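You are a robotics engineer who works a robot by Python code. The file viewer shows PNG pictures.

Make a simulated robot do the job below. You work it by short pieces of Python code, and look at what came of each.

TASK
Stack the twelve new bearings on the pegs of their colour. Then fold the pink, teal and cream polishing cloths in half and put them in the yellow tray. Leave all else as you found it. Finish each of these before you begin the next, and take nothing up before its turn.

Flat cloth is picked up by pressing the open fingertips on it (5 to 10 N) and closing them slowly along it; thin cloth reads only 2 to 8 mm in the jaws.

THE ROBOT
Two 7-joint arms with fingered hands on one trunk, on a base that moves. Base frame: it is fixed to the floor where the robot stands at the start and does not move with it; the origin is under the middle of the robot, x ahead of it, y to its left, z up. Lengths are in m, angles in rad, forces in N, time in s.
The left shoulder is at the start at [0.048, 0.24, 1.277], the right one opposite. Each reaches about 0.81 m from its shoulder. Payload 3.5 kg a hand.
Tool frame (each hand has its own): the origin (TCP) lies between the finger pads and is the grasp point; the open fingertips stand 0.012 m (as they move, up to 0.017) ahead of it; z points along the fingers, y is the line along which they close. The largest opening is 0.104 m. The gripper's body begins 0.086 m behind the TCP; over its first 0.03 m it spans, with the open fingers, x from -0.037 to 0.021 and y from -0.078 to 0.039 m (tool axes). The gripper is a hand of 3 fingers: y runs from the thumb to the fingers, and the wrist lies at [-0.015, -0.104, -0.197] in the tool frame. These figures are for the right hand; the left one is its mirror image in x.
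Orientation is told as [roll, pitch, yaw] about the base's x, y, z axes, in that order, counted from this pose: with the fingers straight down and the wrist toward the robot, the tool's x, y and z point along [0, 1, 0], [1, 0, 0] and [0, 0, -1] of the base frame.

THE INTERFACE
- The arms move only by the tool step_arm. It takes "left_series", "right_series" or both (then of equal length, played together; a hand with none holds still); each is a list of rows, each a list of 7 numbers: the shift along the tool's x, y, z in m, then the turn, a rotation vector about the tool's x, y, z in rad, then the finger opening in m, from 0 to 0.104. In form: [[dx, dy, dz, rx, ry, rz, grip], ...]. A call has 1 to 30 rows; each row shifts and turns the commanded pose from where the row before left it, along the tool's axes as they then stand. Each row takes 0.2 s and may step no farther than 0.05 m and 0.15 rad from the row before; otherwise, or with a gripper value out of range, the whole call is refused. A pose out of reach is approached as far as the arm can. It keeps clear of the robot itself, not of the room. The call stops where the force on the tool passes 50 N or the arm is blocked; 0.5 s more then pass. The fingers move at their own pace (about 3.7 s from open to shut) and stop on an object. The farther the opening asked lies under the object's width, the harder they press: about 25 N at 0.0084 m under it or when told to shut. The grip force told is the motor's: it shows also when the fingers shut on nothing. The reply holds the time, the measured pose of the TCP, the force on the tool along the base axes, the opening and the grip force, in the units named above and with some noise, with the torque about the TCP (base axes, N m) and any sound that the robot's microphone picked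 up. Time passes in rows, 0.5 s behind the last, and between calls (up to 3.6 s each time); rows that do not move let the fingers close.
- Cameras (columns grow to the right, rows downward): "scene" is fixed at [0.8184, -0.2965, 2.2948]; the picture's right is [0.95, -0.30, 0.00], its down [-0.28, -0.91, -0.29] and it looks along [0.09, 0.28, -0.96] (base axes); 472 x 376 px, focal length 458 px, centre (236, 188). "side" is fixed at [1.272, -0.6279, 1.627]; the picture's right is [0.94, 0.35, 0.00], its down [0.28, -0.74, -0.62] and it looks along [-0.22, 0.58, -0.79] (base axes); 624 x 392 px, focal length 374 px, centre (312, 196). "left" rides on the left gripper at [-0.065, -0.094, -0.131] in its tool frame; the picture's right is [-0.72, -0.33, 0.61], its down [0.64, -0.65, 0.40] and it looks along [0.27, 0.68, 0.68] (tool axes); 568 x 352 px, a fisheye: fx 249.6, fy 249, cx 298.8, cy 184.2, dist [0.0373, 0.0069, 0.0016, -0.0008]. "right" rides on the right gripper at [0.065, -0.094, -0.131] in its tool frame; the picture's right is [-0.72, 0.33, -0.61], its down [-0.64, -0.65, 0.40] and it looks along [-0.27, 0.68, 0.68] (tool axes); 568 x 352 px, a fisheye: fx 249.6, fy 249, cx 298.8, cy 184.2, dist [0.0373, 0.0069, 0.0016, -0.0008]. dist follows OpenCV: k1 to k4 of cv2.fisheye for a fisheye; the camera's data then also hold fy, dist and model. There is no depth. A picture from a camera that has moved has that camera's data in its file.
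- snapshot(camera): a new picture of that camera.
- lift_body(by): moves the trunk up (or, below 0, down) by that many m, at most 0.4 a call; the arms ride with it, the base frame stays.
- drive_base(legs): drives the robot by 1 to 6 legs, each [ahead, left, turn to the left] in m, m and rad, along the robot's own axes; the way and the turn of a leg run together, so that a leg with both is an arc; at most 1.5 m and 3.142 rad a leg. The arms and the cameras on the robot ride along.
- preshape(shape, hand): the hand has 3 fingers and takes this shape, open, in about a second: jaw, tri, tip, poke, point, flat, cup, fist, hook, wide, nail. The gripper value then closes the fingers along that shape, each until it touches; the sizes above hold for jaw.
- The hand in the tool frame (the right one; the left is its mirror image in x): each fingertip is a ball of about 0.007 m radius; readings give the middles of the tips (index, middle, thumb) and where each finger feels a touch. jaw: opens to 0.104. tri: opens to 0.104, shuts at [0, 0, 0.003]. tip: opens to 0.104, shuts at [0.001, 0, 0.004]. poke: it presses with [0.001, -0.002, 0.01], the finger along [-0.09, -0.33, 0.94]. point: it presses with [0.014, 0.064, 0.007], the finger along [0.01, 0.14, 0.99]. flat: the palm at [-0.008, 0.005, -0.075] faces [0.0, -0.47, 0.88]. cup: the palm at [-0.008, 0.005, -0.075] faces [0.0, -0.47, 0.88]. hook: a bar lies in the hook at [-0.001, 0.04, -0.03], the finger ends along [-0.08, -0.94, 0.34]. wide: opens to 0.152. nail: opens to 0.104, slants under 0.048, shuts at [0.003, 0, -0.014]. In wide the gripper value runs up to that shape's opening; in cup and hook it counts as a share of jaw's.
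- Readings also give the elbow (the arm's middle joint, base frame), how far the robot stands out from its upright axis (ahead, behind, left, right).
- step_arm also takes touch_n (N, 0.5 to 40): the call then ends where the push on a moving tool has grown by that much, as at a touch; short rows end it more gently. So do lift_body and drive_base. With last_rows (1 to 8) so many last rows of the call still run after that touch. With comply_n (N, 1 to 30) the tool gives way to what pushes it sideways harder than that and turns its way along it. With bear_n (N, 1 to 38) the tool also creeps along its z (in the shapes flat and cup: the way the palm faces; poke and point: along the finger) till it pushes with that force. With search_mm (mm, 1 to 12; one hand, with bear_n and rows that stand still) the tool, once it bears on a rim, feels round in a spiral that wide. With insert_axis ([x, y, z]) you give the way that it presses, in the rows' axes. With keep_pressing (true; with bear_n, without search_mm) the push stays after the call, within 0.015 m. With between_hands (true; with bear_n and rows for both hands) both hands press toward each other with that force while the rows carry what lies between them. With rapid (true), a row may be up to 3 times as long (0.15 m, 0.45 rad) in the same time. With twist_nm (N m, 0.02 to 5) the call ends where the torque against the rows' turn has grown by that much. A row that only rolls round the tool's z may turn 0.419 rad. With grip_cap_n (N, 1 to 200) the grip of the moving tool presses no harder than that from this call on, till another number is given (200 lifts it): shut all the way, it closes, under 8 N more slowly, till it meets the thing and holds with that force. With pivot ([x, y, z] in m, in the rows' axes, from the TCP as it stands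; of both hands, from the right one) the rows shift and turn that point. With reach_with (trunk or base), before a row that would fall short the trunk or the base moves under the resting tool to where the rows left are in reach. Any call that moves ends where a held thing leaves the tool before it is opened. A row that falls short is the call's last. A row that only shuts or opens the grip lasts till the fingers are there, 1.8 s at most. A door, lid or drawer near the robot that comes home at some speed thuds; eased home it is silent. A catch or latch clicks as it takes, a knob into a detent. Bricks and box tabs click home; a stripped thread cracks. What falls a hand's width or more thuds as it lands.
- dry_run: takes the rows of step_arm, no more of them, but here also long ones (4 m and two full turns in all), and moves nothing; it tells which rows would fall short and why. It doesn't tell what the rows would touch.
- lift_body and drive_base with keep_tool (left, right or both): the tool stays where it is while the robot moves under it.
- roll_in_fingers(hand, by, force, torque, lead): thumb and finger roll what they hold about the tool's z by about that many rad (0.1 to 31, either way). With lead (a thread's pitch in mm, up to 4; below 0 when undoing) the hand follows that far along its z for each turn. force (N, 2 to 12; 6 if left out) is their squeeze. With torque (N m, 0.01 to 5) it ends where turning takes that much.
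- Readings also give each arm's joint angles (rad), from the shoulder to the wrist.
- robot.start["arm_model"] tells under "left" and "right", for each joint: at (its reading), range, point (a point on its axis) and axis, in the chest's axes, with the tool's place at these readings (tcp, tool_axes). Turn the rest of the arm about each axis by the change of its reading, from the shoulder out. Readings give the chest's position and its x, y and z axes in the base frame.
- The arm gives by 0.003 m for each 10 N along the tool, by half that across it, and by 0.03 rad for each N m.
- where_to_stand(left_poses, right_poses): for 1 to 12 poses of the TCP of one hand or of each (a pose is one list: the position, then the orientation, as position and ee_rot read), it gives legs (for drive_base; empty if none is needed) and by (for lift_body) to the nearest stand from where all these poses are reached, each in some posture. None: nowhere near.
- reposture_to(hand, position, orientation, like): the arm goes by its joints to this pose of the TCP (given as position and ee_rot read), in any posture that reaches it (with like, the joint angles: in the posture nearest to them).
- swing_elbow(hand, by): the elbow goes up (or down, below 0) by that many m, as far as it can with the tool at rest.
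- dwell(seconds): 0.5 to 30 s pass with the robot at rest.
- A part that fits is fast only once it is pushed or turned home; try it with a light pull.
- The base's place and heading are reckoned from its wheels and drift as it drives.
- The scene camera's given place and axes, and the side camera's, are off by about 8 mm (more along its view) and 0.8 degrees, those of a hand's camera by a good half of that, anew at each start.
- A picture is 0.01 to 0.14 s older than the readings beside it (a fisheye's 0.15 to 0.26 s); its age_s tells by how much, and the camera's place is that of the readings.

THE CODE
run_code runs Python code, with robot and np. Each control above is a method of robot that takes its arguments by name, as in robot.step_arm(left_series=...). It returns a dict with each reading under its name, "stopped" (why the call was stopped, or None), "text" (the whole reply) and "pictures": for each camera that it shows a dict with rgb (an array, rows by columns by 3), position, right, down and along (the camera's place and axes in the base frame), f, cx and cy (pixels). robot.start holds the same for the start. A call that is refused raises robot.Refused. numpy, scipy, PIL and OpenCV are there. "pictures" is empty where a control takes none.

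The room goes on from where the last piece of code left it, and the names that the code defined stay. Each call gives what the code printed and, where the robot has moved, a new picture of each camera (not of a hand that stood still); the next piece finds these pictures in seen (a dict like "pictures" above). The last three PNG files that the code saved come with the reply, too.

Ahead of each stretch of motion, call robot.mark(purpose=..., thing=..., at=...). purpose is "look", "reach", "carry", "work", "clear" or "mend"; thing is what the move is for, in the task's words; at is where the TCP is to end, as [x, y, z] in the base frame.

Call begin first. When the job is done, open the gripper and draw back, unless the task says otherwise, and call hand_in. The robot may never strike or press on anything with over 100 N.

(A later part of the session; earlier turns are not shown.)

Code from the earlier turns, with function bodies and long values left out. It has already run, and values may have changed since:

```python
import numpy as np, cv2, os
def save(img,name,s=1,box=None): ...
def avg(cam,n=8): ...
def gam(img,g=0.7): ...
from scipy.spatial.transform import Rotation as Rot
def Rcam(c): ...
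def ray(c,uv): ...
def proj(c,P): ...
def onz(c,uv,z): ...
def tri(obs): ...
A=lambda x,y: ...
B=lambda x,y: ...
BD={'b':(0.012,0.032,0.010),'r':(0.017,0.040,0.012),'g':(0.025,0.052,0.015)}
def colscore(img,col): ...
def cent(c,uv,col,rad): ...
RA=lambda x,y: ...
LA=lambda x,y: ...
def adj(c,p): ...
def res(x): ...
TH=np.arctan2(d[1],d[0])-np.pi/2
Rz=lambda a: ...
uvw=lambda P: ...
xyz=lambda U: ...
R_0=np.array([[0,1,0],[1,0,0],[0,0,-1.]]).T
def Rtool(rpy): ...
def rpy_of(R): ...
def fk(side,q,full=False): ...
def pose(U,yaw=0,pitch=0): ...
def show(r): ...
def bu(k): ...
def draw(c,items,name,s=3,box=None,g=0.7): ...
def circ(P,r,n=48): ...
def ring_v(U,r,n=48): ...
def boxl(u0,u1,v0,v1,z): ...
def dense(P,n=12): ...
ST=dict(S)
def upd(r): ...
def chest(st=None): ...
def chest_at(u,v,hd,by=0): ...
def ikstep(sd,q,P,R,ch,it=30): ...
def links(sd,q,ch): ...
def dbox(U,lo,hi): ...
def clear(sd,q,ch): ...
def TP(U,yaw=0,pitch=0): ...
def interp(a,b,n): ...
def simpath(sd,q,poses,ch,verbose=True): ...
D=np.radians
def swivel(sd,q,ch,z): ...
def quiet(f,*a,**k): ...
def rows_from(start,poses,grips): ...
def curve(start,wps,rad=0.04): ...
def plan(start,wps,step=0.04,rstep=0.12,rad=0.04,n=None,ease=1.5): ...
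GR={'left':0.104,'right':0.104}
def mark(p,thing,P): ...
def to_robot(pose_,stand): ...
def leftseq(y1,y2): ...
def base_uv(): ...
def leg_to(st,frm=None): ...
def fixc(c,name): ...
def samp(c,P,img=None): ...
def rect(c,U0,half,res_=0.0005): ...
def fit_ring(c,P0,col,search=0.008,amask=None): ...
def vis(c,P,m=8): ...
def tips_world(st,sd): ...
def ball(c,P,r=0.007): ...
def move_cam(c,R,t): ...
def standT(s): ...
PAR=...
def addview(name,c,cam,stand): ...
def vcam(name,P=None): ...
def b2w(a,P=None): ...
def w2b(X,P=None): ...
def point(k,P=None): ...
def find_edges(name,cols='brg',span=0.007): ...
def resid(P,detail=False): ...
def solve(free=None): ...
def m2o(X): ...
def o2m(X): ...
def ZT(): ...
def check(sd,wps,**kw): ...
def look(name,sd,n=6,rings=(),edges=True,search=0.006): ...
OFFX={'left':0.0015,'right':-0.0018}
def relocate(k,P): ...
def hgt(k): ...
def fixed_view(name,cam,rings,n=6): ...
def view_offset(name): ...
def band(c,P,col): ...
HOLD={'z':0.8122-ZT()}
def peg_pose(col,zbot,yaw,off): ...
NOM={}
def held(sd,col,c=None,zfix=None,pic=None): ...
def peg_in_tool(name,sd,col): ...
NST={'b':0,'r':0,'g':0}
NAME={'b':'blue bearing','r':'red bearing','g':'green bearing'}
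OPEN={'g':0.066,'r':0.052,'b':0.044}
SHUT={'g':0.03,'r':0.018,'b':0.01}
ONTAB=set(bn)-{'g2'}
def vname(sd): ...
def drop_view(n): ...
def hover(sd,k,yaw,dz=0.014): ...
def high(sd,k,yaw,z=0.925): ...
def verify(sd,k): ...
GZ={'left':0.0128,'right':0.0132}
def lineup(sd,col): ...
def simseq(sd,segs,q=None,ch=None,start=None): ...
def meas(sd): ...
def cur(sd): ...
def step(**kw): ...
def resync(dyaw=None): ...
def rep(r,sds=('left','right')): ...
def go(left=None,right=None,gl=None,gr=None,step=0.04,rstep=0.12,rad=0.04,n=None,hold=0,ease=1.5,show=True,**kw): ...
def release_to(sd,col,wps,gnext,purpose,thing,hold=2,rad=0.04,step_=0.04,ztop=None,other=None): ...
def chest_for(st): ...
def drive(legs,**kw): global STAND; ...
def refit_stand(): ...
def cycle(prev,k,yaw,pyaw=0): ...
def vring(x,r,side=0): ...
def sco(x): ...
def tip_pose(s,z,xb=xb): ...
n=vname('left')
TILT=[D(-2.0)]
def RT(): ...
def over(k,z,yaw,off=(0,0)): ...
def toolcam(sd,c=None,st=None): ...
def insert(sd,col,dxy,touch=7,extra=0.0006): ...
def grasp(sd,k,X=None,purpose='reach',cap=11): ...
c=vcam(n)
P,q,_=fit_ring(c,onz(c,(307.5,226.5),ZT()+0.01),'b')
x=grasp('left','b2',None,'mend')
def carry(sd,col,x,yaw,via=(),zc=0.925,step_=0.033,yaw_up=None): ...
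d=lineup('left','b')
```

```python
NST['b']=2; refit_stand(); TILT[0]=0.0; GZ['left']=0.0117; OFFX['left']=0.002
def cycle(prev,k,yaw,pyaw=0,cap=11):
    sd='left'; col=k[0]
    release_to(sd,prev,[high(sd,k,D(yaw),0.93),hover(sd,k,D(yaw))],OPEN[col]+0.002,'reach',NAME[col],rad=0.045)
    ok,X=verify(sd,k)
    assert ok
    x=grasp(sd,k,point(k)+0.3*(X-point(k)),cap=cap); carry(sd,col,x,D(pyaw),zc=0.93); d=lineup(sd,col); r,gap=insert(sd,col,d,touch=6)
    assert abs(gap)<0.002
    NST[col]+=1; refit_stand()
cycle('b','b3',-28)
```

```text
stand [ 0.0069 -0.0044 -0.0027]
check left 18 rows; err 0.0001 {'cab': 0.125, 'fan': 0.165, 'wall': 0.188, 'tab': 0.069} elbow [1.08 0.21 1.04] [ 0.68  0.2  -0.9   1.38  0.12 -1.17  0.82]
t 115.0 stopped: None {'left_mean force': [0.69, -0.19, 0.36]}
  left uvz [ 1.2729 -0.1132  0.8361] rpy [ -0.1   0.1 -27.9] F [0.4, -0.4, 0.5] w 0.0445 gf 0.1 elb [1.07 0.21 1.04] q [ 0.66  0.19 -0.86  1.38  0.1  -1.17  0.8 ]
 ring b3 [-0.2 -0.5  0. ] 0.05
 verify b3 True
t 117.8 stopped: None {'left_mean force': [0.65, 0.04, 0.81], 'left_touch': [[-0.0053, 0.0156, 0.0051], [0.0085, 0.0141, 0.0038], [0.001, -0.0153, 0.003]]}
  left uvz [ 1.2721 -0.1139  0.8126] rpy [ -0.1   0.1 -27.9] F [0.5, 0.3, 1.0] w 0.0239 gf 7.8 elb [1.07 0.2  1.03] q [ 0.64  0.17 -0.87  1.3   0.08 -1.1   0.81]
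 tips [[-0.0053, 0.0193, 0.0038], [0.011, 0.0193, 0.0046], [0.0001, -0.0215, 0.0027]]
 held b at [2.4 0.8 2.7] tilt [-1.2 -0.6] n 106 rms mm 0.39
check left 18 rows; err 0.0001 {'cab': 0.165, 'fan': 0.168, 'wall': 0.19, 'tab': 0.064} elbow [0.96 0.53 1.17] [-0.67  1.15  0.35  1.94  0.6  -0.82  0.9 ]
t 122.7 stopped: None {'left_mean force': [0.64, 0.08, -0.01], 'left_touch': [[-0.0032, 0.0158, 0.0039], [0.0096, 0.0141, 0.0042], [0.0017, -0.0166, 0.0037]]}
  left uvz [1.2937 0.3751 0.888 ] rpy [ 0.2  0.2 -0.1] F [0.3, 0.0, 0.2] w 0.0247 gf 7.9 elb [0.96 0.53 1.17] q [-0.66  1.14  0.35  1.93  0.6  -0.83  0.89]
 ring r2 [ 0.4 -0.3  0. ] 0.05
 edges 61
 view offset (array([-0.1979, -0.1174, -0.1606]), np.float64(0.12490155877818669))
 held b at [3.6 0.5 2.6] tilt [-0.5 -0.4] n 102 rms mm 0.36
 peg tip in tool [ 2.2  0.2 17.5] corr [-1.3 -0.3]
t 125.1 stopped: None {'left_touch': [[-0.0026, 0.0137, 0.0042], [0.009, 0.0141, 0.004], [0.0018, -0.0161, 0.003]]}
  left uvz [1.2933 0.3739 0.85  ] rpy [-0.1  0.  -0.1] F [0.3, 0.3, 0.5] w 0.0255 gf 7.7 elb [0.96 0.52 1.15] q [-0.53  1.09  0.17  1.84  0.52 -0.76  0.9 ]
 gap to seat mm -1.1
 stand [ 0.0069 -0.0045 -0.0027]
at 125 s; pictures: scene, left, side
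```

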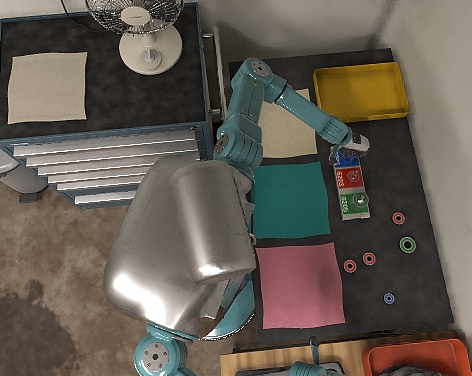

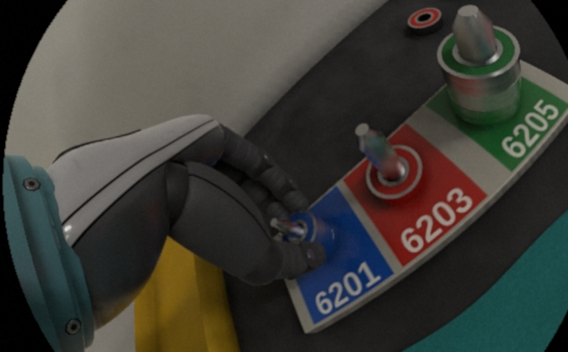

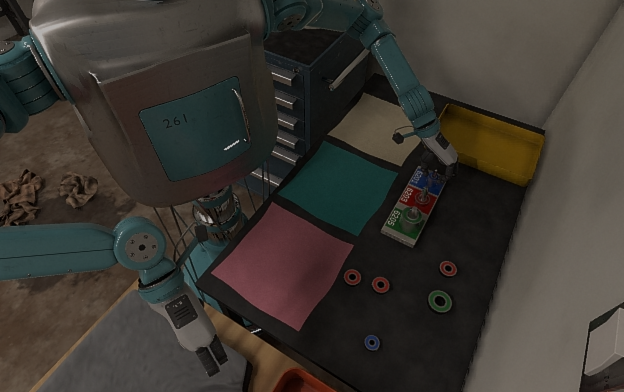

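```python
OFFX['left']=0.0008
cycle('b','b4',-28)
```

```text
check left 18 rows; err 0.0001 {'cab': 0.152, 'fan': 0.169, 'wall': 0.148, 'tab': 0.078} elbow [1.11 0.19 1.06] [ 0.8   0.2  -0.86  1.12  0.25 -1.01  0.69]
t 130.5 stopped: None {'left_mean force': [0.69, -0.41, 0.1]}
  left uvz [ 1.3409 -0.1031  0.8366] rpy [  0.    0.1 -28. ] F [0.9, -0.3, 0.2] w 0.0448 gf 0.1 elb [1.11 0.19 1.06] q [ 0.81  0.2  -0.87  1.12  0.26 -1.01  0.7 ]
 ring b4 [ 0.  -1.1  0. ] 0.04
 verify b4 True
t 133.3 stopped: None {'left_mean force': [-0.08, 0.03, 2.35], 'left_touch': [[-0.0071, 0.0168, 0.006], [0.0091, 0.0141, 0.0023], [-0.0015, -0.0156, 0.003]]}
  left uvz [ 1.342  -0.1033  0.8121] rpy [ -0.1  -0.1 -28. ] F [0.1, -0.1, 3.0] w 0.0262 gf 11.2 elb [1.1  0.19 1.06] q [ 0.8   0.17 -0.88  1.02  0.23 -0.93  0.7 ]
 tips [[-0.0061, 0.0206, 0.004], [0.0104, 0.0194, 0.0032], [-0.0002, -0.02, 0.0025]]
 held b at [0.2 1.9 2.2] tilt [0.2 0.8] n 116 rms mm 0.39
check left 17 rows; err 0.0001 {'cab': 0.197, 'fan': 0.231, 'wall': 0.147, 'tab': 0.067} elbow [1.05 0.51 1.3 ] [-0.16  1.72 -0.62  1.94  0.27 -0.54  1.79]
t 138.2 stopped: None {'left_mean force': [0.54, -0.31, -0.11], 'left_touch': [[-0.0067, 0.0155, 0.0038], [0.0095, 0.014, 0.0025], [-0.0014, -0.0157, 0.0025]]}
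  left uvz [1.291  0.3774 0.8862] rpy [ 0.2  0.  -0.1] F [0.9, -0.6, 0.3] w 0.0262 gf 11.0 elb [1.05 0.51 1.3 ] q [-0.15  1.71 -0.63  1.94  0.26 -0.55  1.78]
 ring r2 [0.  0.2 0. ] 0.05
 edges 59
 view offset (array([ 0.0896, -0.4057,  0.0963]), np.float64(0.46881295091489567))
 held b at [0.2 1.8 2.2] tilt [0.2 1.5] n 116 rms mm 0.41
 peg tip in tool [ 0.1  2.7 16. ] corr [-0.2  0.9]
t 140.0 stopped: None {'left_touch': [[-0.0052, 0.0147, 0.0042], [0.009, 0.0145, 0.0032], [-0.0004, -0.0151, 0.0037]]}
  left uvz [1.292  0.3774 0.8606] rpy [-0.3  0.1 -0.2] F [0.9, 0.0, 0.1] w 0.027 gf 10.8 elb [1.04 0.51 1.26] q [-0.16  1.6  -0.61  1.87  0.26 -0.54  1.7 ]
 gap to seat mm 0.0
 stand [ 0.0069 -0.0045 -0.0027]
at 140 s; pictures: scene, left, side
```

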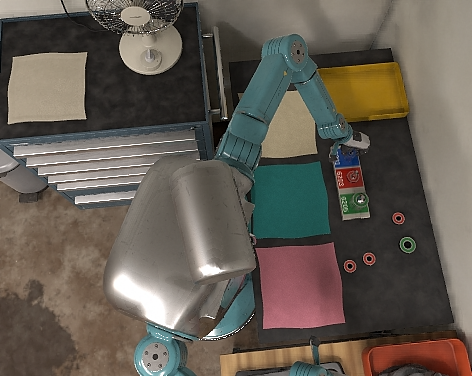

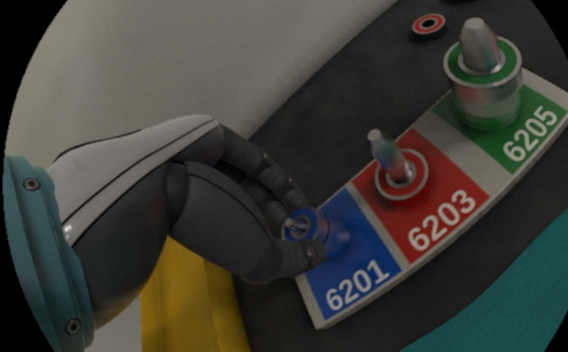

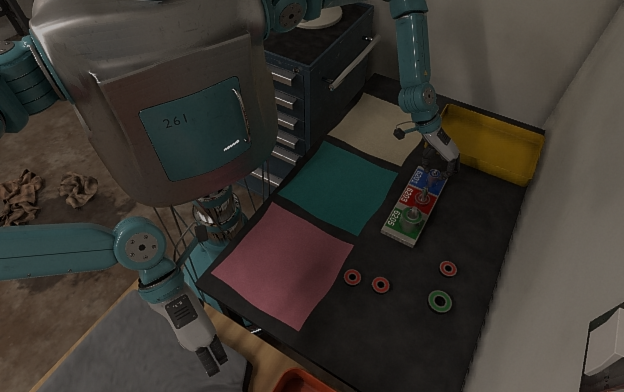

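```python
OFFX['left']=0.0013; GZ['left']=0.0124
cycle('b','r4',-48,pyaw=-8,cap=13)
```

```text
check left 15 rows; err 0.1562 {'cab': 0.283, 'fan': 0.244, 'wall': 0.176, 'tab': 0.116} elbow [1.19 0.28 1.34] [-1.15  2.57  0.46  1.9   0.02 -0.63  2.22]
Traceback (most recent call last):
  File "code54", line 3, in <module>
    cycle('b','r4',-48,pyaw=-8,cap=13)
    ~~~~~^^^^^^^^^^^^^^^^^^^^^^^^^^^^^
  File "code52", line 5, in cycle
    release_to(sd,prev,[high(sd,k,D(yaw),0.93),hover(sd,k,D(yaw))],OPEN[col]+0.002,'reach',NAME[col],rad=0.045)
    ~~~~~~~~~~^^^^^^^^^^^^^^^^^^^^^^^^^^^^^^^^^^^^^^^^^^^^^^^^^^^^^^^^^^^^^^^^^^^^^^^^^^^^^^^^^^^^^^^^^^^^^^^^^
  File "code38", line 6, in release_to
    assert e<0.002 and min(w.values())>0.015,(w,e)
           ^^^^^^^^^^^^^^^^^^^^^^^^^^^^^^^^^
AssertionError: ({'cab': 0.283, 'fan': 0.244, 'wall': 0.176, 'tab': 0.116}, np.float64(0.15621669431064747))
at 140 s; pictures: none, as the robot has not moved
```

```python
P,R=cur('left'); up=(np.r_[P[:2],0.936],R); ch=chest()
def rest_segs():
    segs=[]
    for k,y,py in[('r4',-48,-8),('r3',-22,-8),('r2',-12,-8),('g4',-18,-10)]:
        t=over('peg'+k[0],0.93,D(py)); segs+=[[high('left',k,D(y),0.93),over(k,0.813,D(y))],[high('left',k,D(y),0.93),t,over('peg'+k[0],0.85,D(py))],[t]]
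    return segs
for ze in(1.16,1.11):
    q=swivel('left',ST['left_joint angles'],ch,ze); print(ze,np.round(q,2),clear('left',q,ch))
    segs=rest_segs(); segs[0]=[up]+segs[0]
    simseq('left',segs,q)
```

```text
1.16 [-0.16  1.6  -0.61  1.87  0.26 -0.54  1.7 ] {'cab': 0.274, 'fan': 0.239, 'wall': 0.191, 'tab': 0.103}
[1.24 0.01 0.81] err 0.1951 dq 0.45 {'cab': 0.283, 'fan': 0.244, 'wall': 0.157, 'tab': 0.115} elbow [1.19 0.28 1.34] [-1.15  2.57  0.44  1.87 -0.07 -0.65  2.31]
[1.29 0.3  0.85] err 0.1750 dq 0.35 {'cab': 0.304, 'fan': 0.312, 'wall': 0.166, 'tab': 0.094} elbow [1.12 0.46 1.29] [-1.15  1.93  0.22  1.91  0.02 -0.6   2.14]
[1.29 0.3  0.93] err 0.0000 dq 0.25 {'cab': 0.308, 'fan': 0.318, 'wall': 0.19, 'tab': 0.102} elbow [1.09 0.47 1.35] [-0.54  1.97 -0.23  2.09  0.26 -0.57  1.96]
[1.3  0.03 0.81] err 0.2087 dq 0.21 {'cab': 0.318, 'fan': 0.328, 'wall': 0.083, 'tab': 0.168} elbow [1.19 0.28 1.34] [-1.15  2.57  0.47  1.74  0.29 -0.74  2.39]
[1.29 0.3  0.85] err 0.1893 dq 0.38 {'cab': 0.301, 'fan': 0.3, 'wall': 0.091, 'tab': 0.094} elbow [1.12 0.46 1.29] [-1.15  1.92  0.23  1.91  0.02 -0.6   2.14]
[1.29 0.3  0.93] err 0.0000 dq 0.25 {'cab': 0.308, 'fan': 0.317, 'wall': 0.19, 'tab': 0.102} elbow [1.09 0.47 1.35] [-0.54  1.97 -0.23  2.09  0.26 -0.57  1.95]
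[1.42 0.15 0.81] err 0.1897 dq 0.20 {'cab': 0.318, 'fan': 0.329, 'wall': -0.014, 'tab': 0.162} elbow [1.19 0.29 1.34] [-1.15  2.57  0.24  1.37  0.2  -0.35  2.59]
[1.29 0.3  0.85] err 0.1674 dq 0.31 {'cab': 0.308, 'fan': 0.326, 'wall': -0.007, 'tab': 0.093} elbow [1.12 0.46 1.29] [-1.15  1.93  0.22  1.91  0.02 -0.6   2.15]
[1.29 0.3  0.93] err 0.0000 dq 0.25 {'cab': 0.309, 'fan': 0.32, 'wall': 0.19, 'tab': 0.102} elbow [1.09 0.47 1.35] [-0.54  1.98 -0.23  2.09  0.25 -0.57  1.98]
[1.43 0.06 0.81] err 0.2492 dq 0.22 {'cab': 0.319, 'fan': 0.332, 'wall': -0.039, 'tab': 0.172} elbow [1.19 0.28 1.34] [-1.15  2.57  0.41  1.28  0.47 -0.34  2.23]
[1.29 0.21 0.85] err 0.2299 dq 0.40 {'cab': 0.318, 'fan': 0.365, 'wall': -0.034, 'tab': 0.109} elbow [1.18 0.34 1.33] [-1.15  2.4   0.14  1.94  0.03 -0.73  2.58]
[1.29 0.21 0.93] err 0.0097 dq 0.13 {'cab': 0.321, 'fan': 0.399, 'wall': 0.184, 'tab': 0.106} elbow [1.16 0.34 1.39] [-0.87  2.44 -0.03  2.13  0.14 -0.66  2.54]
1.11 [-0.16  1.6  -0.61  1.87  0.26 -0.54  1.7 ] {'cab': 0.274, 'fan': 0.239, 'wall': 0.191, 'tab': 0.103}
[1.24 0.01 0.81] err 0.1951 dq 0.45 {'cab': 0.283, 'fan': 0.244, 'wall': 0.157, 'tab': 0.115} elbow [1.19 0.28 1.34] [-1.15  2.57  0.44  1.87 -0.07 -0.65  2.31]
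[1.29 0.3  0.85] err 0.1750 dq 0.35 {'cab': 0.304, 'fan': 0.312, 'wall': 0.166, 'tab': 0.094} elbow [1.12 0.46 1.29] [-1.15  1.93  0.22  1.91  0.02 -0.6   2.14]
[1.29 0.3  0.93] err 0.0000 dq 0.25 {'cab': 0.308, 'fan': 0.318, 'wall': 0.19, 'tab': 0.102} elbow [1.09 0.47 1.35] [-0.54  1.97 -0.23  2.09  0.26 -0.57  1.96]
[1.3  0.03 0.81] err 0.2087 dq 0.21 {'cab': 0.318, 'fan': 0.328, 'wall': 0.083, 'tab': 0.168} elbow [1.19 0.28 1.34] [-1.15  2.57  0.47  1.74  0.29 -0.74  2.39]
[1.29 0.3  0.85] err 0.1893 dq 0.38 {'cab': 0.301, 'fan': 0.3, 'wall': 0.091, 'tab': 0.094} elbow [1.12 0.46 1.29] [-1.15  1.92  0.23  1.91  0.02 -0.6   2.14]
[1.29 0.3  0.93] err 0.0000 dq 0.25 {'cab': 0.308, 'fan': 0.317, 'wall': 0.19, 'tab': 0.102} elbow [1.09 0.47 1.35] [-0.54  1.97 -0.23  2.09  0.26 -0.57  1.95]
[1.42 0.15 0.81] err 0.1897 dq 0.20 {'cab': 0.318, 'fan': 0.329, 'wall': -0.014, 'tab': 0.162} elbow [1.19 0.29 1.34] [-1.15  2.57  0.24  1.37  0.2  -0.35  2.59]
[1.29 0.3  0.85] err 0.1674 dq 0.31 {'cab': 0.308, 'fan': 0.326, 'wall': -0.007, 'tab': 0.093} elbow [1.12 0.46 1.29] [-1.15  1.93  0.22  1.91  0.02 -0.6   2.15]
[1.29 0.3  0.93] err 0.0000 dq 0.25 {'cab': 0.309, 'fan': 0.32, 'wall': 0.19, 'tab': 0.102} elbow [1.09 0.47 1.35] [-0.54  1.98 -0.23  2.09  0.25 -0.57  1.98]
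[1.43 0.06 0.81] err 0.2492 dq 0.22 {'cab': 0.319, 'fan': 0.332, 'wall': -0.039, 'tab': 0.172} elbow [1.19 0.28 1.34] [-1.15  2.57  0.41  1.28  0.47 -0.34  2.23]
[1.29 0.21 0.85] err 0.2299 dq 0.40 {'cab': 0.318, 'fan': 0.365, 'wall': -0.034, 'tab': 0.109} elbow [1.18 0.34 1.33] [-1.15  2.4   0.14  1.94  0.03 -0.73  2.58]
[1.29 0.21 0.93] err 0.0097 dq 0.13 {'cab': 0.321, 'fan': 0.399, 'wall': 0.184, 'tab': 0.106} elbow [1.16 0.34 1.39] [-0.87  2.44 -0.03  2.13  0.14 -0.66  2.54]
at 140 s; pictures: none, as the robot has not moved
```

```python
wps=[up,high('left','r4',D(-48),0.93),hover('left','r4',D(-48))]
print(robot.dry_run(left_series=rows_from(cur('left'),plan(cur('left'),wps),[0.05]*15))['text'])
def ik_like(sd,pose_,q0,ch): 
    q=np.array(q0,float)
    q,e=ikstep(sd,q,pose_[0],pose_[1],ch,it=200); return q,e
up2=(np.r_[P[:2],0.95],R); q0=simseq('left',[[up2]])
tg=high('left','r4',D(-48),0.95); q1,e=ik_like('left',tg,[0.4,0.6,-0.7,2.0,0.2,-1.4,0.5],ch); print(np.round(q1,2),e)
for t in np.linspace(0,1,8):
    q=q0+(q1-q0)*t; s_,e_,w_,p_,Rt=links('left',q,ch); print(np.round(uvw(p_),3),np.round(np.degrees(rpy_of(Rz(-TH)@Rt))),np.round(uvw(e_),2),clear('left',q,ch))
segs=rest_segs(); simseq('left',segs,q1,start=tg)
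```

```text
every row is in reach
left fingertips at the last pose, as now bent (base frame): [[1.222, -0.241, 0.834], [1.236, -0.231, 0.835], [1.205, -0.204, 0.835]]
[1.29 0.38 0.95] err 0.0000 dq 0.14 {'cab': 0.282, 'fan': 0.243, 'wall': 0.191, 'tab': 0.114} elbow [1.05 0.49 1.37] [-0.08  1.96 -0.69  2.06  0.33 -0.47  1.9 ]
[ 0.5   0.61 -0.59  2.08  0.55 -1.39  0.4 ] 1.703177411306161e-05
[1.292 0.377 0.95 ] [-0.  0. -0.] [1.05 0.49 1.37] {'cab': 0.316, 'fan': 0.277, 'wall': 0.191, 'tab': 0.192}
[1.294 0.346 0.926] [ 0. -1. -3.] [1.05 0.51 1.32] {'cab': 0.299, 'fan': 0.25, 'wall': 0.189, 'tab': 0.166}
[1.294 0.305 0.907] [ 0. -2. -7.] [1.04 0.51 1.26] {'cab': 0.272, 'fan': 0.24, 'wall': 0.19, 'tab': 0.147}
[1.291 0.255 0.895] [  0.  -1. -11.] [1.05 0.5  1.21] {'cab': 0.241, 'fan': 0.248, 'wall': 0.194, 'tab': 0.136}
[1.284 0.198 0.892] [  0.  -0. -18.] [1.05 0.48 1.15] {'cab': 0.212, 'fan': 0.272, 'wall': 0.202, 'tab': 0.134}
[1.273 0.135 0.9  ] [  0.   1. -26.] [1.06 0.44 1.11] {'cab': 0.196, 'fan': 0.308, 'wall': 0.215, 'tab': 0.141}
[1.257 0.071 0.919] [ -0.   1. -36.] [1.07 0.4  1.08] {'cab': 0.2, 'fan': 0.339, 'wall': 0.236, 'tab': 0.106}
[1.235 0.009 0.95 ] [  0.   0. -48.] [1.08 0.34 1.05] {'cab': 0.223, 'fan': 0.381, 'wall': 0.264, 'tab': 0.083}
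[1.24 0.01 0.81] err 0.0000 dq 0.11 {'cab': 0.183, 'fan': 0.355, 'wall': 0.263, 'tab': 0.054} elbow [1.04 0.34 1.02] [ 0.34  0.54 -0.68  1.75  0.39 -0.99  0.32]
[1.29 0.3  0.85] err 0.0000 dq 0.14 {'cab': 0.12, 'fan': 0.204, 'wall': 0.19, 'tab': 0.056} elbow [0.97 0.49 1.11] [-0.29  0.97  0.02  1.91  0.48 -0.89  0.75]
[1.29 0.3  0.93] err 0.0000 dq 0.09 {'cab': 0.125, 'fan': 0.198, 'wall': 0.19, 'tab': 0.102} elbow [0.98 0.51 1.15] [-0.41  1.11  0.24  2.09  0.64 -1.04  0.79]
[1.3  0.03 0.81] err 0.0002 dq 0.22 {'cab': 0.163, 'fan': 0.206, 'wall': 0.185, 'tab': 0.055} elbow [1.06 0.31 1.03] [ 0.45  0.49 -0.69  1.6   0.17 -1.1   0.77]
[1.29 0.3  0.85] err 0.0001 dq 0.24 {'cab': 0.154, 'fan': 0.204, 'wall': 0.185, 'tab': 0.061} elbow [0.99 0.5  1.14] [-0.28  1.11 -0.09  1.91  0.46 -0.83  0.91]
[1.29 0.3  0.93] err 0.0001 dq 0.14 {'cab': 0.161, 'fan': 0.2, 'wall': 0.19, 'tab': 0.102} elbow [1.   0.52 1.2 ] [-0.52  1.28  0.23  2.09  0.63 -0.93  0.97]
[1.42 0.15 0.81] err 0.0002 dq 0.40 {'cab': 0.203, 'fan': 0.213, 'wall': 0.061, 'tab': 0.055} elbow [1.1  0.34 1.07] [ 0.58  0.63 -0.59  1.23  0.43 -0.88  0.6 ]
[1.29 0.3  0.85] err 0.0002 dq 0.31 {'cab': 0.189, 'fan': 0.219, 'wall': 0.061, 'tab': 0.068} elbow [1.01 0.51 1.17] [-0.23  1.23 -0.25  1.91  0.43 -0.77  1.08]
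[1.29 0.3  0.93] err 0.0000 dq 0.33 {'cab': 0.198, 'fan': 0.21, 'wall': 0.19, 'tab': 0.102} elbow [1.02 0.52 1.23] [-0.67  1.41  0.29  2.09  0.61 -0.85  1.11]
[1.43 0.06 0.81] err 0.2492 dq 0.36 {'cab': 0.268, 'fan': 0.236, 'wall': -0.039, 'tab': 0.172} elbow [1.19 0.28 1.34] [-1.15  2.57  0.41  1.28  0.47 -0.34  2.23]
[1.29 0.21 0.85] err 0.2299 dq 0.40 {'cab': 0.318, 'fan': 0.365, 'wall': -0.034, 'tab': 0.109} elbow [1.18 0.34 1.33] [-1.15  2.4   0.14  1.94  0.03 -0.73  2.58]
[1.29 0.21 0.93] err 0.0097 dq 0.13 {'cab': 0.321, 'fan': 0.399, 'wall': 0.184, 'tab': 0.106} elbow [1.16 0.34 1.39] [-0.87  2.44 -0.03  2.13  0.14 -0.66  2.54]
at 140 s; pictures: scene, side
```

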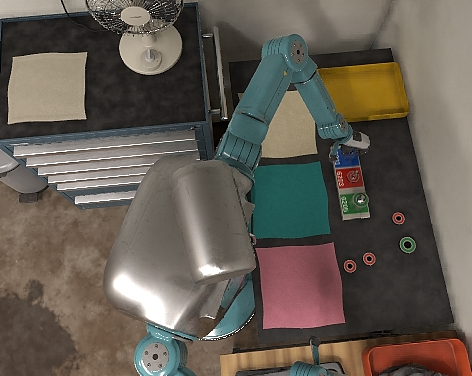

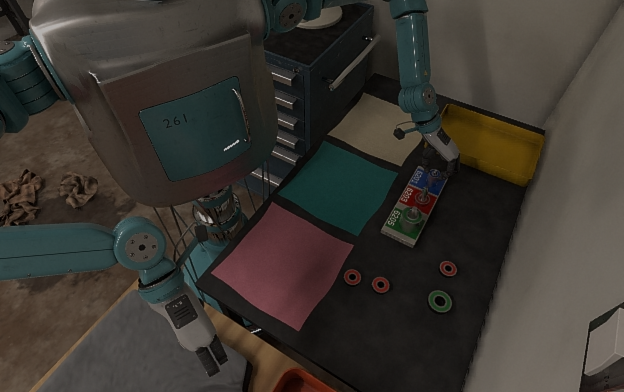

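```python
P,R=cur('left'); up=(np.r_[P[:2],0.938],R)
wps=[up,high('left','r4',D(-48),0.935),hover('left','r4',D(-48))]
mark('clear','blue bearing',P); step(left_series=[[0,0,0,0,0,0,OPEN['b']-0.004]])
mark('reach','red bearing',wps[-1][0])
r=go(left=wps,gl=lambda i,n:(0.04 if i<3 else OPEN['r']+0.002),rad=0.04,hold=2)
ok,X=verify('left','r4')
segs=rest_segs(); segs[0]=segs[0][1:]; simseq('left',segs)
```

```text
t 145.1 stopped: None {'left_mean force': [0.52, -0.64, 0.45]}
  left uvz [1.2359 0.0078 0.8378] rpy [  0.   -0.1 -47.7] F [0.4, -0.4, 0.5] w 0.0524 gf 0.0 elb [1.06 0.35 1.04] q [ 0.44  0.64 -0.8   1.82  0.43 -1.02  0.46]
 ring r4 [-0.9 -0.5  0. ] 0.08
 verify r4 True
[1.24 0.01 0.81] err 0.0001 dq 0.04 {'cab': 0.198, 'fan': 0.362, 'wall': 0.264, 'tab': 0.055} elbow [1.06 0.35 1.04] [ 0.42  0.62 -0.81  1.75  0.41 -0.95  0.44]
[1.29 0.3  0.85] err 0.0002 dq 0.23 {'cab': 0.192, 'fan': 0.22, 'wall': 0.19, 'tab': 0.068} elbow [1.01 0.51 1.17] [-0.22  1.24 -0.26  1.91  0.43 -0.76  1.1 ]
[1.29 0.3  0.93] err 0.0000 dq 0.32 {'cab': 0.201, 'fan': 0.22, 'wall': 0.19, 'tab': 0.102} elbow [1.06 0.5  1.31] [-0.34  1.75 -0.27  2.09  0.46 -0.66  1.57]
[1.3  0.03 0.81] err 0.2083 dq 0.40 {'cab': 0.293, 'fan': 0.262, 'wall': 0.083, 'tab': 0.168} elbow [1.19 0.28 1.34] [-1.15  2.57  0.47  1.74  0.29 -0.74  2.39]
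[1.29 0.3  0.85] err 0.1889 dq 0.38 {'cab': 0.301, 'fan': 0.3, 'wall': 0.091, 'tab': 0.094} elbow [1.12 0.46 1.29] [-1.15  1.92  0.23  1.91  0.03 -0.6   2.13]
[1.29 0.3  0.93] err 0.0000 dq 0.25 {'cab': 0.308, 'fan': 0.316, 'wall': 0.19, 'tab': 0.102} elbow [1.09 0.47 1.35] [-0.53  1.96 -0.23  2.09  0.27 -0.57  1.95]
[1.42 0.15 0.81] err 0.1894 dq 0.20 {'cab': 0.318, 'fan': 0.328, 'wall': -0.014, 'tab': 0.162} elbow [1.19 0.29 1.34] [-1.15  2.57  0.24  1.36  0.2  -0.35  2.59]
[1.29 0.3  0.85] err 0.1672 dq 0.31 {'cab': 0.308, 'fan': 0.326, 'wall': -0.007, 'tab': 0.093} elbow [1.12 0.46 1.29] [-1.15  1.93  0.22  1.91  0.02 -0.6   2.15]
[1.29 0.3  0.93] err 0.0000 dq 0.25 {'cab': 0.309, 'fan': 0.32, 'wall': 0.19, 'tab': 0.102} elbow [1.09 0.47 1.35] [-0.54  1.98 -0.24  2.09  0.25 -0.57  1.97]
[1.43 0.06 0.81] err 0.2490 dq 0.22 {'cab': 0.319, 'fan': 0.331, 'wall': -0.039, 'tab': 0.172} elbow [1.19 0.28 1.34] [-1.15  2.57  0.41  1.28  0.47 -0.34  2.23]
[1.29 0.21 0.85] err 0.2296 dq 0.40 {'cab': 0.318, 'fan': 0.365, 'wall': -0.034, 'tab': 0.109} elbow [1.18 0.34 1.32] [-1.15  2.4   0.14  1.94  0.03 -0.73  2.58]
[1.29 0.21 0.93] err 0.0094 dq 0.13 {'cab': 0.321, 'fan': 0.399, 'wall': 0.184, 'tab': 0.106} elbow [1.16 0.34 1.39] [-0.86  2.44 -0.03  2.13  0.14 -0.66  2.54]
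at 145 s; pictures: scene, left, side
```

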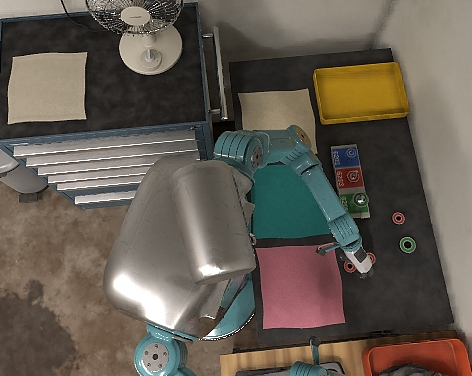

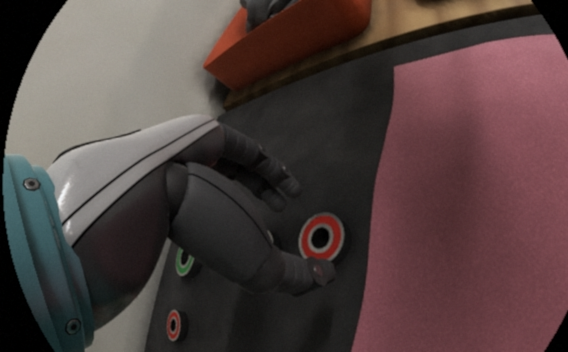

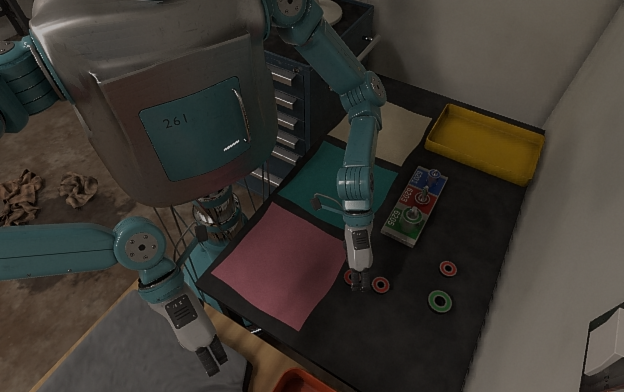

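```python
def rest_segs(L):
    segs=[]
    for k,y,py in L:
        t=over('peg'+k[0],0.93,D(py)); segs+=[[high('left',k,D(y),0.93),over(k,0.813,D(y))],[high('left',k,D(y),0.93),t,over('peg'+k[0],0.85,D(py))],[t]]
    return segs
for py in(8,20):
    segs=rest_segs([('r4',-48,py),('r3',-15,py),('r2',-8,py),('g4',-18,0)]); segs[0]=segs[0][1:]; print(py); simseq('left',segs)
```

```text
8
[1.24 0.01 0.81] err 0.0001 dq 0.04 {'cab': 0.198, 'fan': 0.362, 'wall': 0.264, 'tab': 0.055} elbow [1.06 0.35 1.04] [ 0.42  0.62 -0.81  1.75  0.41 -0.95  0.44]
[1.29 0.3  0.85] err 0.0001 dq 0.12 {'cab': 0.165, 'fan': 0.223, 'wall': 0.19, 'tab': 0.068} elbow [1.01 0.5  1.14] [-0.15  1.12 -0.26  1.94  0.31 -1.04  1.3 ]
[1.29 0.3  0.93] err 0.0001 dq 0.09 {'cab': 0.171, 'fan': 0.222, 'wall': 0.19, 'tab': 0.102} elbow [1.02 0.52 1.21] [-0.29  1.36 -0.06  2.13  0.51 -1.12  1.38]
[1.3  0.03 0.81] err 0.0001 dq 0.22 {'cab': 0.188, 'fan': 0.228, 'wall': 0.183, 'tab': 0.055} elbow [1.07 0.31 1.04] [ 0.5   0.51 -0.8   1.6   0.13 -1.16  0.98]
[1.29 0.3  0.85] err 0.0001 dq 0.17 {'cab': 0.171, 'fan': 0.225, 'wall': 0.183, 'tab': 0.068} elbow [1.01 0.5  1.14] [-0.14  1.15 -0.29  1.94  0.31 -1.03  1.33]
[1.29 0.3  0.93] err 0.0001 dq 0.10 {'cab': 0.178, 'fan': 0.225, 'wall': 0.19, 'tab': 0.102} elbow [1.03 0.52 1.22] [-0.27  1.4  -0.1   2.13  0.51 -1.1   1.42]
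[1.42 0.15 0.81] err 0.0001 dq 0.24 {'cab': 0.202, 'fan': 0.231, 'wall': 0.061, 'tab': 0.055} elbow [1.1  0.34 1.07] [ 0.6   0.63 -0.63  1.23  0.38 -0.91  0.72]
[1.29 0.3  0.85] err 0.0001 dq 0.22 {'cab': 0.174, 'fan': 0.226, 'wall': 0.061, 'tab': 0.068} elbow [1.01 0.5  1.14] [-0.13  1.15 -0.3   1.94  0.31 -1.03  1.34]
[1.29 0.3  0.93] err 0.0001 dq 0.10 {'cab': 0.181, 'fan': 0.226, 'wall': 0.19, 'tab': 0.102} elbow [1.03 0.51 1.22] [-0.26  1.42 -0.12  2.13  0.51 -1.09  1.44]
[1.43 0.06 0.81] err 0.0001 dq 0.24 {'cab': 0.2, 'fan': 0.231, 'wall': 0.052, 'tab': 0.055} elbow [1.12 0.27 1.07] [ 0.77  0.44 -0.72  1.    0.42 -0.84  0.55]
[1.29 0.21 0.85] err 0.0000 dq 0.19 {'cab': 0.161, 'fan': 0.275, 'wall': 0.052, 'tab': 0.068} elbow [1.03 0.45 1.09] [ 0.13  0.96 -0.49  1.95  0.26 -1.17  1.18]
[1.29 0.21 0.93] err 0.0000 dq 0.07 {'cab': 0.164, 'fan': 0.276, 'wall': 0.189, 'tab': 0.102} elbow [1.05 0.47 1.13] [ 0.19  1.08 -0.4   2.14  0.43 -1.34  1.17]
20
[1.24 0.01 0.81] err 0.0001 dq 0.04 {'cab': 0.198, 'fan': 0.362, 'wall': 0.264, 'tab': 0.055} elbow [1.06 0.35 1.04] [ 0.42  0.62 -0.81  1.75  0.41 -0.95  0.44]
[1.29 0.3  0.85] err 0.0000 dq 0.11 {'cab': 0.146, 'fan': 0.237, 'wall': 0.192, 'tab': 0.068} elbow [1.   0.48 1.11] [-0.09  1.02 -0.26  1.95  0.25 -1.25  1.41]
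[1.29 0.3  0.93] err 0.0000 dq 0.07 {'cab': 0.151, 'fan': 0.233, 'wall': 0.192, 'tab': 0.102} elbow [1.02 0.5  1.16] [-0.12  1.18 -0.11  2.13  0.44 -1.39  1.42]
[1.3  0.03 0.81] err 0.0000 dq 0.15 {'cab': 0.18, 'fan': 0.241, 'wall': 0.183, 'tab': 0.055} elbow [1.07 0.31 1.04] [ 0.5   0.51 -0.8   1.6   0.13 -1.16  0.98]
[1.29 0.3  0.85] err 0.0000 dq 0.12 {'cab': 0.153, 'fan': 0.237, 'wall': 0.183, 'tab': 0.068} elbow [1.01 0.48 1.12] [-0.07  1.05 -0.3   1.95  0.26 -1.24  1.44]
[1.29 0.3  0.93] err 0.0000 dq 0.08 {'cab': 0.158, 'fan': 0.234, 'wall': 0.192, 'tab': 0.102} elbow [1.02 0.5  1.16] [-0.11  1.22 -0.15  2.13  0.45 -1.38  1.45]
[1.42 0.15 0.81] err 0.0000 dq 0.19 {'cab': 0.192, 'fan': 0.243, 'wall': 0.061, 'tab': 0.055} elbow [1.1  0.34 1.07] [ 0.6   0.63 -0.63  1.23  0.38 -0.91  0.72]
[1.29 0.3  0.85] err 0.0000 dq 0.16 {'cab': 0.159, 'fan': 0.238, 'wall': 0.061, 'tab': 0.068} elbow [1.01 0.48 1.12] [-0.06  1.07 -0.33  1.95  0.26 -1.23  1.46]
[1.29 0.3  0.93] err 0.0000 dq 0.08 {'cab': 0.165, 'fan': 0.235, 'wall': 0.192, 'tab': 0.102} elbow [1.03 0.5  1.17] [-0.09  1.25 -0.18  2.13  0.46 -1.36  1.49]
[1.43 0.06 0.81] err 0.0001 dq 0.18 {'cab': 0.194, 'fan': 0.243, 'wall': 0.052, 'tab': 0.055} elbow [1.12 0.27 1.08] [ 0.77  0.45 -0.73  1.    0.43 -0.83  0.56]
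[1.29 0.21 0.85] err 0.0000 dq 0.19 {'cab': 0.164, 'fan': 0.277, 'wall': 0.052, 'tab': 0.068} elbow [1.03 0.45 1.1 ] [ 0.14  0.98 -0.51  1.95  0.26 -1.17  1.2 ]
[1.29 0.21 0.93] err 0.0000 dq 0.07 {'cab': 0.168, 'fan': 0.277, 'wall': 0.189, 'tab': 0.102} elbow [1.05 0.47 1.13] [ 0.2   1.1  -0.43  2.14  0.44 -1.34  1.19]
at 145 s; pictures: none, as the robot has not moved
```

```python
x=grasp('left','r4',point('r4')+0.3*(X-point('r4')),cap=13); carry('left','r',x,D(14),zc=0.93); d=lineup('left','r'); r,gap=insert('left','r',d,touch=6)
assert abs(gap)<0.002
NST['r']+=1; refit_stand()
cycle('r','r3',-15,pyaw=14,cap=13)
```

```text
t 147.9 stopped: None {'left_mean force': [0.5, -0.49, 0.15], 'left_touch': [[-0.0057, 0.019, 0.0038], [0.01, 0.0174, 0.0038], [0.0013, -0.0213, 0.0033]]}
  left uvz [1.2356 0.0089 0.8121] rpy [  0.   -0.1 -47.7] F [0.5, -0.5, 0.3] w 0.0334 gf 9.4 elb [1.06 0.35 1.04] q [ 0.41  0.61 -0.81  1.75  0.4  -0.95  0.45]
 tips [[-0.0056, 0.0234, 0.0037], [0.011, 0.0233, 0.004], [-0.0004, -0.0253, 0.0027]]
 held r at [1.  1.2 0.1] tilt [-0. -0.] n 112 rms mm 0.25
check left 15 rows; err 0.0000 {'cab': 0.18, 'fan': 0.227, 'wall': 0.192, 'tab': 0.067} elbow [1.01 0.5  1.15] [-0.16  1.17 -0.16  2.07  0.39 -1.23  1.37]
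t 151.9 stopped: None {'left_mean force': [0.64, -0.07, -0.29], 'left_touch': [[-0.0041, 0.0191, 0.0044], [0.0095, 0.0172, 0.004], [0.002, -0.0196, 0.0026]]}
  left uvz [1.2919 0.3016 0.8975] rpy [ 0.1 -0.1 14. ] F [0.9, -0.2, -0.4] w 0.0308 gf 12.4 elb [1.02 0.5  1.16] q [-0.16  1.2  -0.19  2.08  0.39 -1.22  1.4 ]
 ring g4 [-0.5 -0.4  0. ] 0.05
 ring r2 [-0.4 -0.3  0. ] 0.03
 edges 48
 view offset (array([ 0.4437, -0.244 , -0.1825]), np.float64(0.6904928487032034))
 held r at [1.7 0.8 0.2] tilt [ 0.2 -0.9] n 110 rms mm 0.26
 peg tip in tool [ 0.7  1.4 17.6] corr [-0.9  0.6]
t 154.8 stopped: None {'left_touch': [[-0.0051, 0.0178, 0.0034], [0.01, 0.0185, 0.004], [0.0023, -0.0201, 0.0037]]}
  left uvz [1.2934 0.3008 0.8421] rpy [ 0.2 -0.2 14. ] F [0.6, 1.5, 0.8] w 0.0315 gf 9.6 elb [1.   0.49 1.12] q [-0.11  1.06 -0.29  1.93  0.26 -1.14  1.36]
 gap to seat mm -0.5
 stand [ 0.007  -0.0046 -0.0026]
check left 13 rows; err 0.0000 {'cab': 0.159, 'fan': 0.231, 'wall': 0.183, 'tab': 0.071} elbow [1.08 0.32 1.04] [ 0.52  0.53 -0.79  1.67  0.16 -1.24  0.97]
t 159.4 stopped: None {'left_mean force': [0.4, -0.57, 0.1]}
  left uvz [1.301  0.0259 0.8392] rpy [  0.1  -0.  -15.1] F [0.5, -0.5, 0.2] w 0.0528 gf 0.0 elb [1.07 0.31 1.04] q [ 0.51  0.52 -0.77  1.68  0.16 -1.24  0.96]
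 ring r3 [ 0.1 -0.6  0. ] 0.05
 verify r3 True
t 162.3 stopped: None {'left_mean force': [0.76, -0.02, 0.43], 'left_touch': [[-0.0048, 0.0185, 0.0036], [0.0104, 0.0178, 0.0037], [0.0009, -0.0196, 0.0029]]}
  left uvz [1.3019 0.0252 0.8122] rpy [  0.1  -0.  -15.1] F [1.2, -0.2, 0.5] w 0.0323 gf 9.4 elb [1.07 0.31 1.04] q [ 0.51  0.51 -0.8   1.59  0.13 -1.16  0.98]
 tips [[-0.0068, 0.0233, 0.0037], [0.0105, 0.0231, 0.0042], [0.0, -0.0246, 0.0033]]
 held r at [1.5 0.7 0.3] tilt [-0.2 -0.3] n 108 rms mm 0.28
check left 12 rows; err 0.0001 {'cab': 0.186, 'fan': 0.229, 'wall': 0.183, 'tab': 0.067} elbow [1.02 0.5  1.16] [-0.13  1.21 -0.22  2.07  0.39 -1.21  1.41]
t 166.0 stopped: None {'left_mean force': [0.32, 0.21, -0.43], 'left_touch': [[-0.0042, 0.0184, 0.0038], [0.0096, 0.0184, 0.0041], [0.0002, -0.0183, 0.0027]]}
  left uvz [1.2931 0.3013 0.8967] rpy [-0.2  0.  14.1] F [0.2, 0.0, -0.3] w 0.0308 gf 13.5 elb [1.02 0.5  1.16] q [-0.15  1.2  -0.2   2.07  0.39 -1.21  1.41]
 ring g4 [0.3 0.3 0. ] 0.04
 ring r2 [0.4 0.1 0. ] 0.03
 edges 46
 view offset (array([-0.5693, -0.5106,  0.8175]), np.float64(0.7180256916724128))
 held r at [1.6 0.5 0.2] tilt [ 0.8 -0.5] n 104 rms mm 0.21
 peg tip in tool [ 1.2  1.2 17.4] corr [-0.3  0.8]
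t 168.6 stopped: None {'left_touch': [[-0.0038, 0.0185, 0.0044], [0.0092, 0.0185, 0.0038], [0.0018, -0.0194, 0.0029]]}
  left uvz [1.2939 0.3008 0.8542] rpy [-0.2 -0.1 14.1] F [0.0, 0.2, 1.0] w 0.0308 gf 13.4 elb [1.01 0.49 1.13] q [-0.11  1.09 -0.28  1.96  0.29 -1.15  1.38]
 gap to seat mm -0.5
 stand [ 0.0069 -0.0046 -0.0026]
at 169 s; pictures: scene, left, side
```

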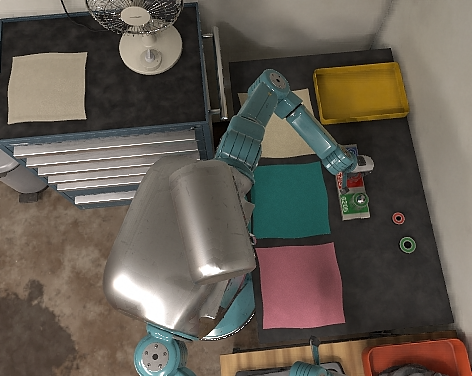

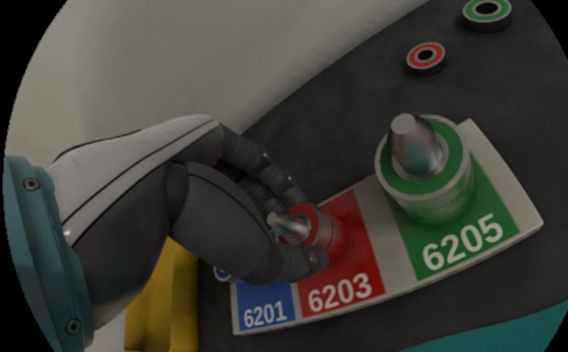

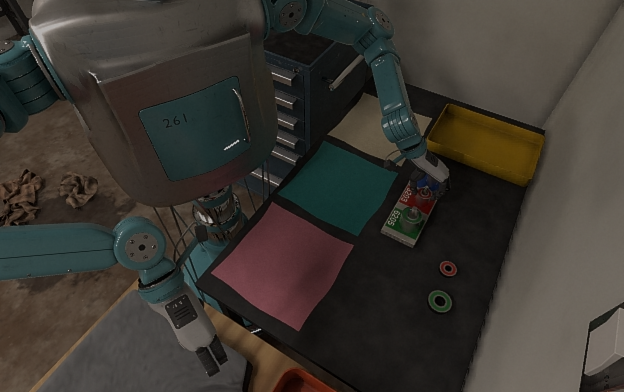

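```python
cycle('r','r2',-8,pyaw=14,cap=13)
```

```text
check left 11 rows; err 0.0001 {'cab': 0.168, 'fan': 0.23, 'wall': 0.061, 'tab': 0.08} elbow [1.1  0.34 1.07] [ 0.6   0.66 -0.61  1.31  0.4  -0.98  0.72]
t 172.7 stopped: None {'left_mean force': [0.66, -0.05, -0.18]}
  left uvz [1.4223 0.1481 0.8374] rpy [ 0.   0.  -8.1] F [0.7, -0.1, 0.5] w 0.0532 gf 0.0 elb [1.1  0.34 1.07] q [ 0.59  0.65 -0.59  1.32  0.39 -0.98  0.71]
 ring r2 [-0.4 -0.6  0. ] 0.06
 verify r2 True
t 175.6 stopped: None {'left_mean force': [0.79, -0.3, 0.5], 'left_touch': [[-0.005, 0.0188, 0.0047], [0.0098, 0.0176, 0.0045], [0.0, -0.0204, 0.0034]]}
  left uvz [1.4225 0.1481 0.8122] rpy [ 0.  0. -8.] F [0.7, -0.5, 0.8] w 0.0312 gf 13.4 elb [1.1  0.33 1.06] q [ 0.59  0.62 -0.6   1.23  0.37 -0.91  0.7 ]
 tips [[-0.0069, 0.0226, 0.0042], [0.0106, 0.0213, 0.0038], [0.0, -0.0249, 0.0027]]
 held r at [1.1 0.5 0.3] tilt [-0.3  0. ] n 108 rms mm 0.25
check left 10 rows; err 0.0001 {'cab': 0.182, 'fan': 0.228, 'wall': 0.061, 'tab': 0.067} elbow [1.01 0.5  1.15] [-0.16  1.18 -0.17  2.07  0.39 -1.23  1.37]
t 178.9 stopped: None {'left_mean force': [0.73, -0.07, -0.14], 'left_touch': [[-0.0052, 0.0188, 0.0045], [0.009, 0.0179, 0.0035], [0.0, -0.0201, 0.0032]]}
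  left uvz [1.2929 0.301  0.8981] rpy [ 0.2 -0.1 14. ] F [0.8, -0.4, -0.1] w 0.0312 gf 12.7 elb [1.02 0.5  1.16] q [-0.13  1.22 -0.22  2.07  0.39 -1.22  1.42]
 ring g4 [ 0.6 -0.3  0. ] 0.04
 edges 45
 view offset (array([-0.6024, -0.6279,  0.1156]), np.float64(0.6716935239536633))
 held r at [1.1 0.6 0.3] tilt [-0.2  0.1] n 108 rms mm 0.25
 peg tip in tool [ 1.6  1.4 18.3] corr [0.5 0.8]
t 181.0 stopped: None {'left_touch': [[-0.0056, 0.0189, 0.0039], [0.0091, 0.0183, 0.0047], [-0.0005, -0.0199, 0.0032]]}
  left uvz [1.2943 0.3022 0.866 ] rpy [ 0.2 -0.1 14. ] F [0.5, -0.5, 0.1] w 0.0312 gf 13.1 elb [1.01 0.49 1.14] q [-0.11  1.14 -0.28  1.99  0.32 -1.17  1.4 ]
 gap to seat mm -0.7
 stand [ 0.0069 -0.0046 -0.0025]
at 181 s; pictures: scene, left, side
```

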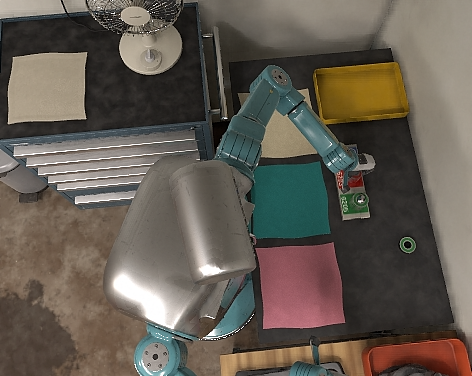

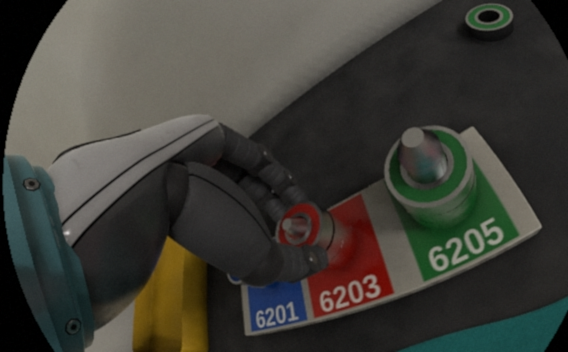

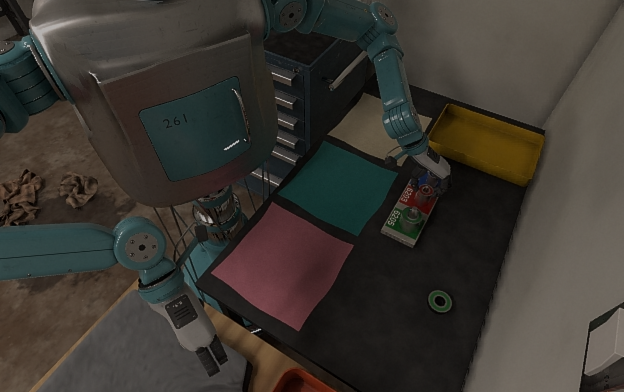

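```python
GZ['left']=0.0126
cycle('r','g4',-18,pyaw=0,cap=16)
```

```text
check left 12 rows; err 0.0001 {'cab': 0.181, 'fan': 0.231, 'wall': 0.052, 'tab': 0.083} elbow [1.12 0.28 1.08] [ 0.78  0.48 -0.72  1.11  0.43 -0.93  0.57]
t 185.3 stopped: None {'left_mean force': [0.38, -0.4, 0.48]}
  left uvz [1.4324 0.0578 0.8409] rpy [ -0.1   0.3 -17.8] F [0.4, -0.3, 0.6] w 0.068 gf 0.0 elb [1.12 0.28 1.08] q [ 0.76  0.47 -0.68  1.11  0.42 -0.94  0.55]
 ring g4 [-0.1 -0.3  0. ] 0.07
 verify g4 True
t 188.2 stopped: None {'left_mean force': [0.61, -0.35, 0.55], 'left_touch': [[-0.0058, 0.0231, 0.0041], [0.0103, 0.0229, 0.0039], [0.0002, -0.0266, 0.0028]]}
  left uvz [1.4337 0.0572 0.8122] rpy [ -0.1  -0.2 -17.8] F [0.5, -0.2, 0.6] w 0.0422 gf 15.3 elb [1.12 0.27 1.07] q [ 0.76  0.43 -0.69  1.    0.4  -0.84  0.53]
 tips [[-0.0064, 0.028, 0.0038], [0.012, 0.0266, 0.0041], [0.0004, -0.0312, 0.0028]]
 held g at [ 1.2 -0.5 -2.6] tilt [ 0.1 -0.5] n 104 rms mm 0.33
check left 10 rows; err 0.0000 {'cab': 0.173, 'fan': 0.278, 'wall': 0.052, 'tab': 0.067} elbow [1.04 0.46 1.11] [ 0.14  1.01 -0.38  2.1   0.37 -1.32  1.13]
t 191.3 stopped: None {'left_mean force': [0.56, 0.02, -0.92], 'left_touch': [[-0.0064, 0.0237, 0.0036], [0.01, 0.0226, 0.0046], [-0.0004, -0.0267, 0.0025]]}
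  left uvz [1.2945 0.2126 0.9092] rpy [ 0.1  0.1 -0.2] F [0.4, -0.4, -1.1] w 0.0422 gf 16.6 elb [1.04 0.46 1.12] q [ 0.17  1.04 -0.42  2.09  0.38 -1.3   1.16]
 edges 35
 view offset (array([0.2547, 0.2672, 0.1905]), np.float64(0.4919753534907555))
 held g at [ 1.  -0.6 -2.7] tilt [ 0.6 -0.1] n 102 rms mm 0.29
 peg tip in tool [ 0.1 -0.4 18.4] corr [-0.9  0.3]
t 193.4 stopped: None {'left_touch': [[-0.0062, 0.0229, 0.0038], [0.0089, 0.023, 0.0043], [0.0004, -0.0264, 0.0024]]}
  left uvz [1.2947 0.2112 0.8754] rpy [ 0.1  0.2 -0.2] F [0.8, 0.2, 0.6] w 0.0414 gf 15.8 elb [1.03 0.46 1.1 ] q [ 0.14  0.99 -0.46  2.01  0.31 -1.23  1.16]
 gap to seat mm -0.3
 stand [ 0.0069 -0.0046 -0.0025]
at 193 s; pictures: scene, left, side
```

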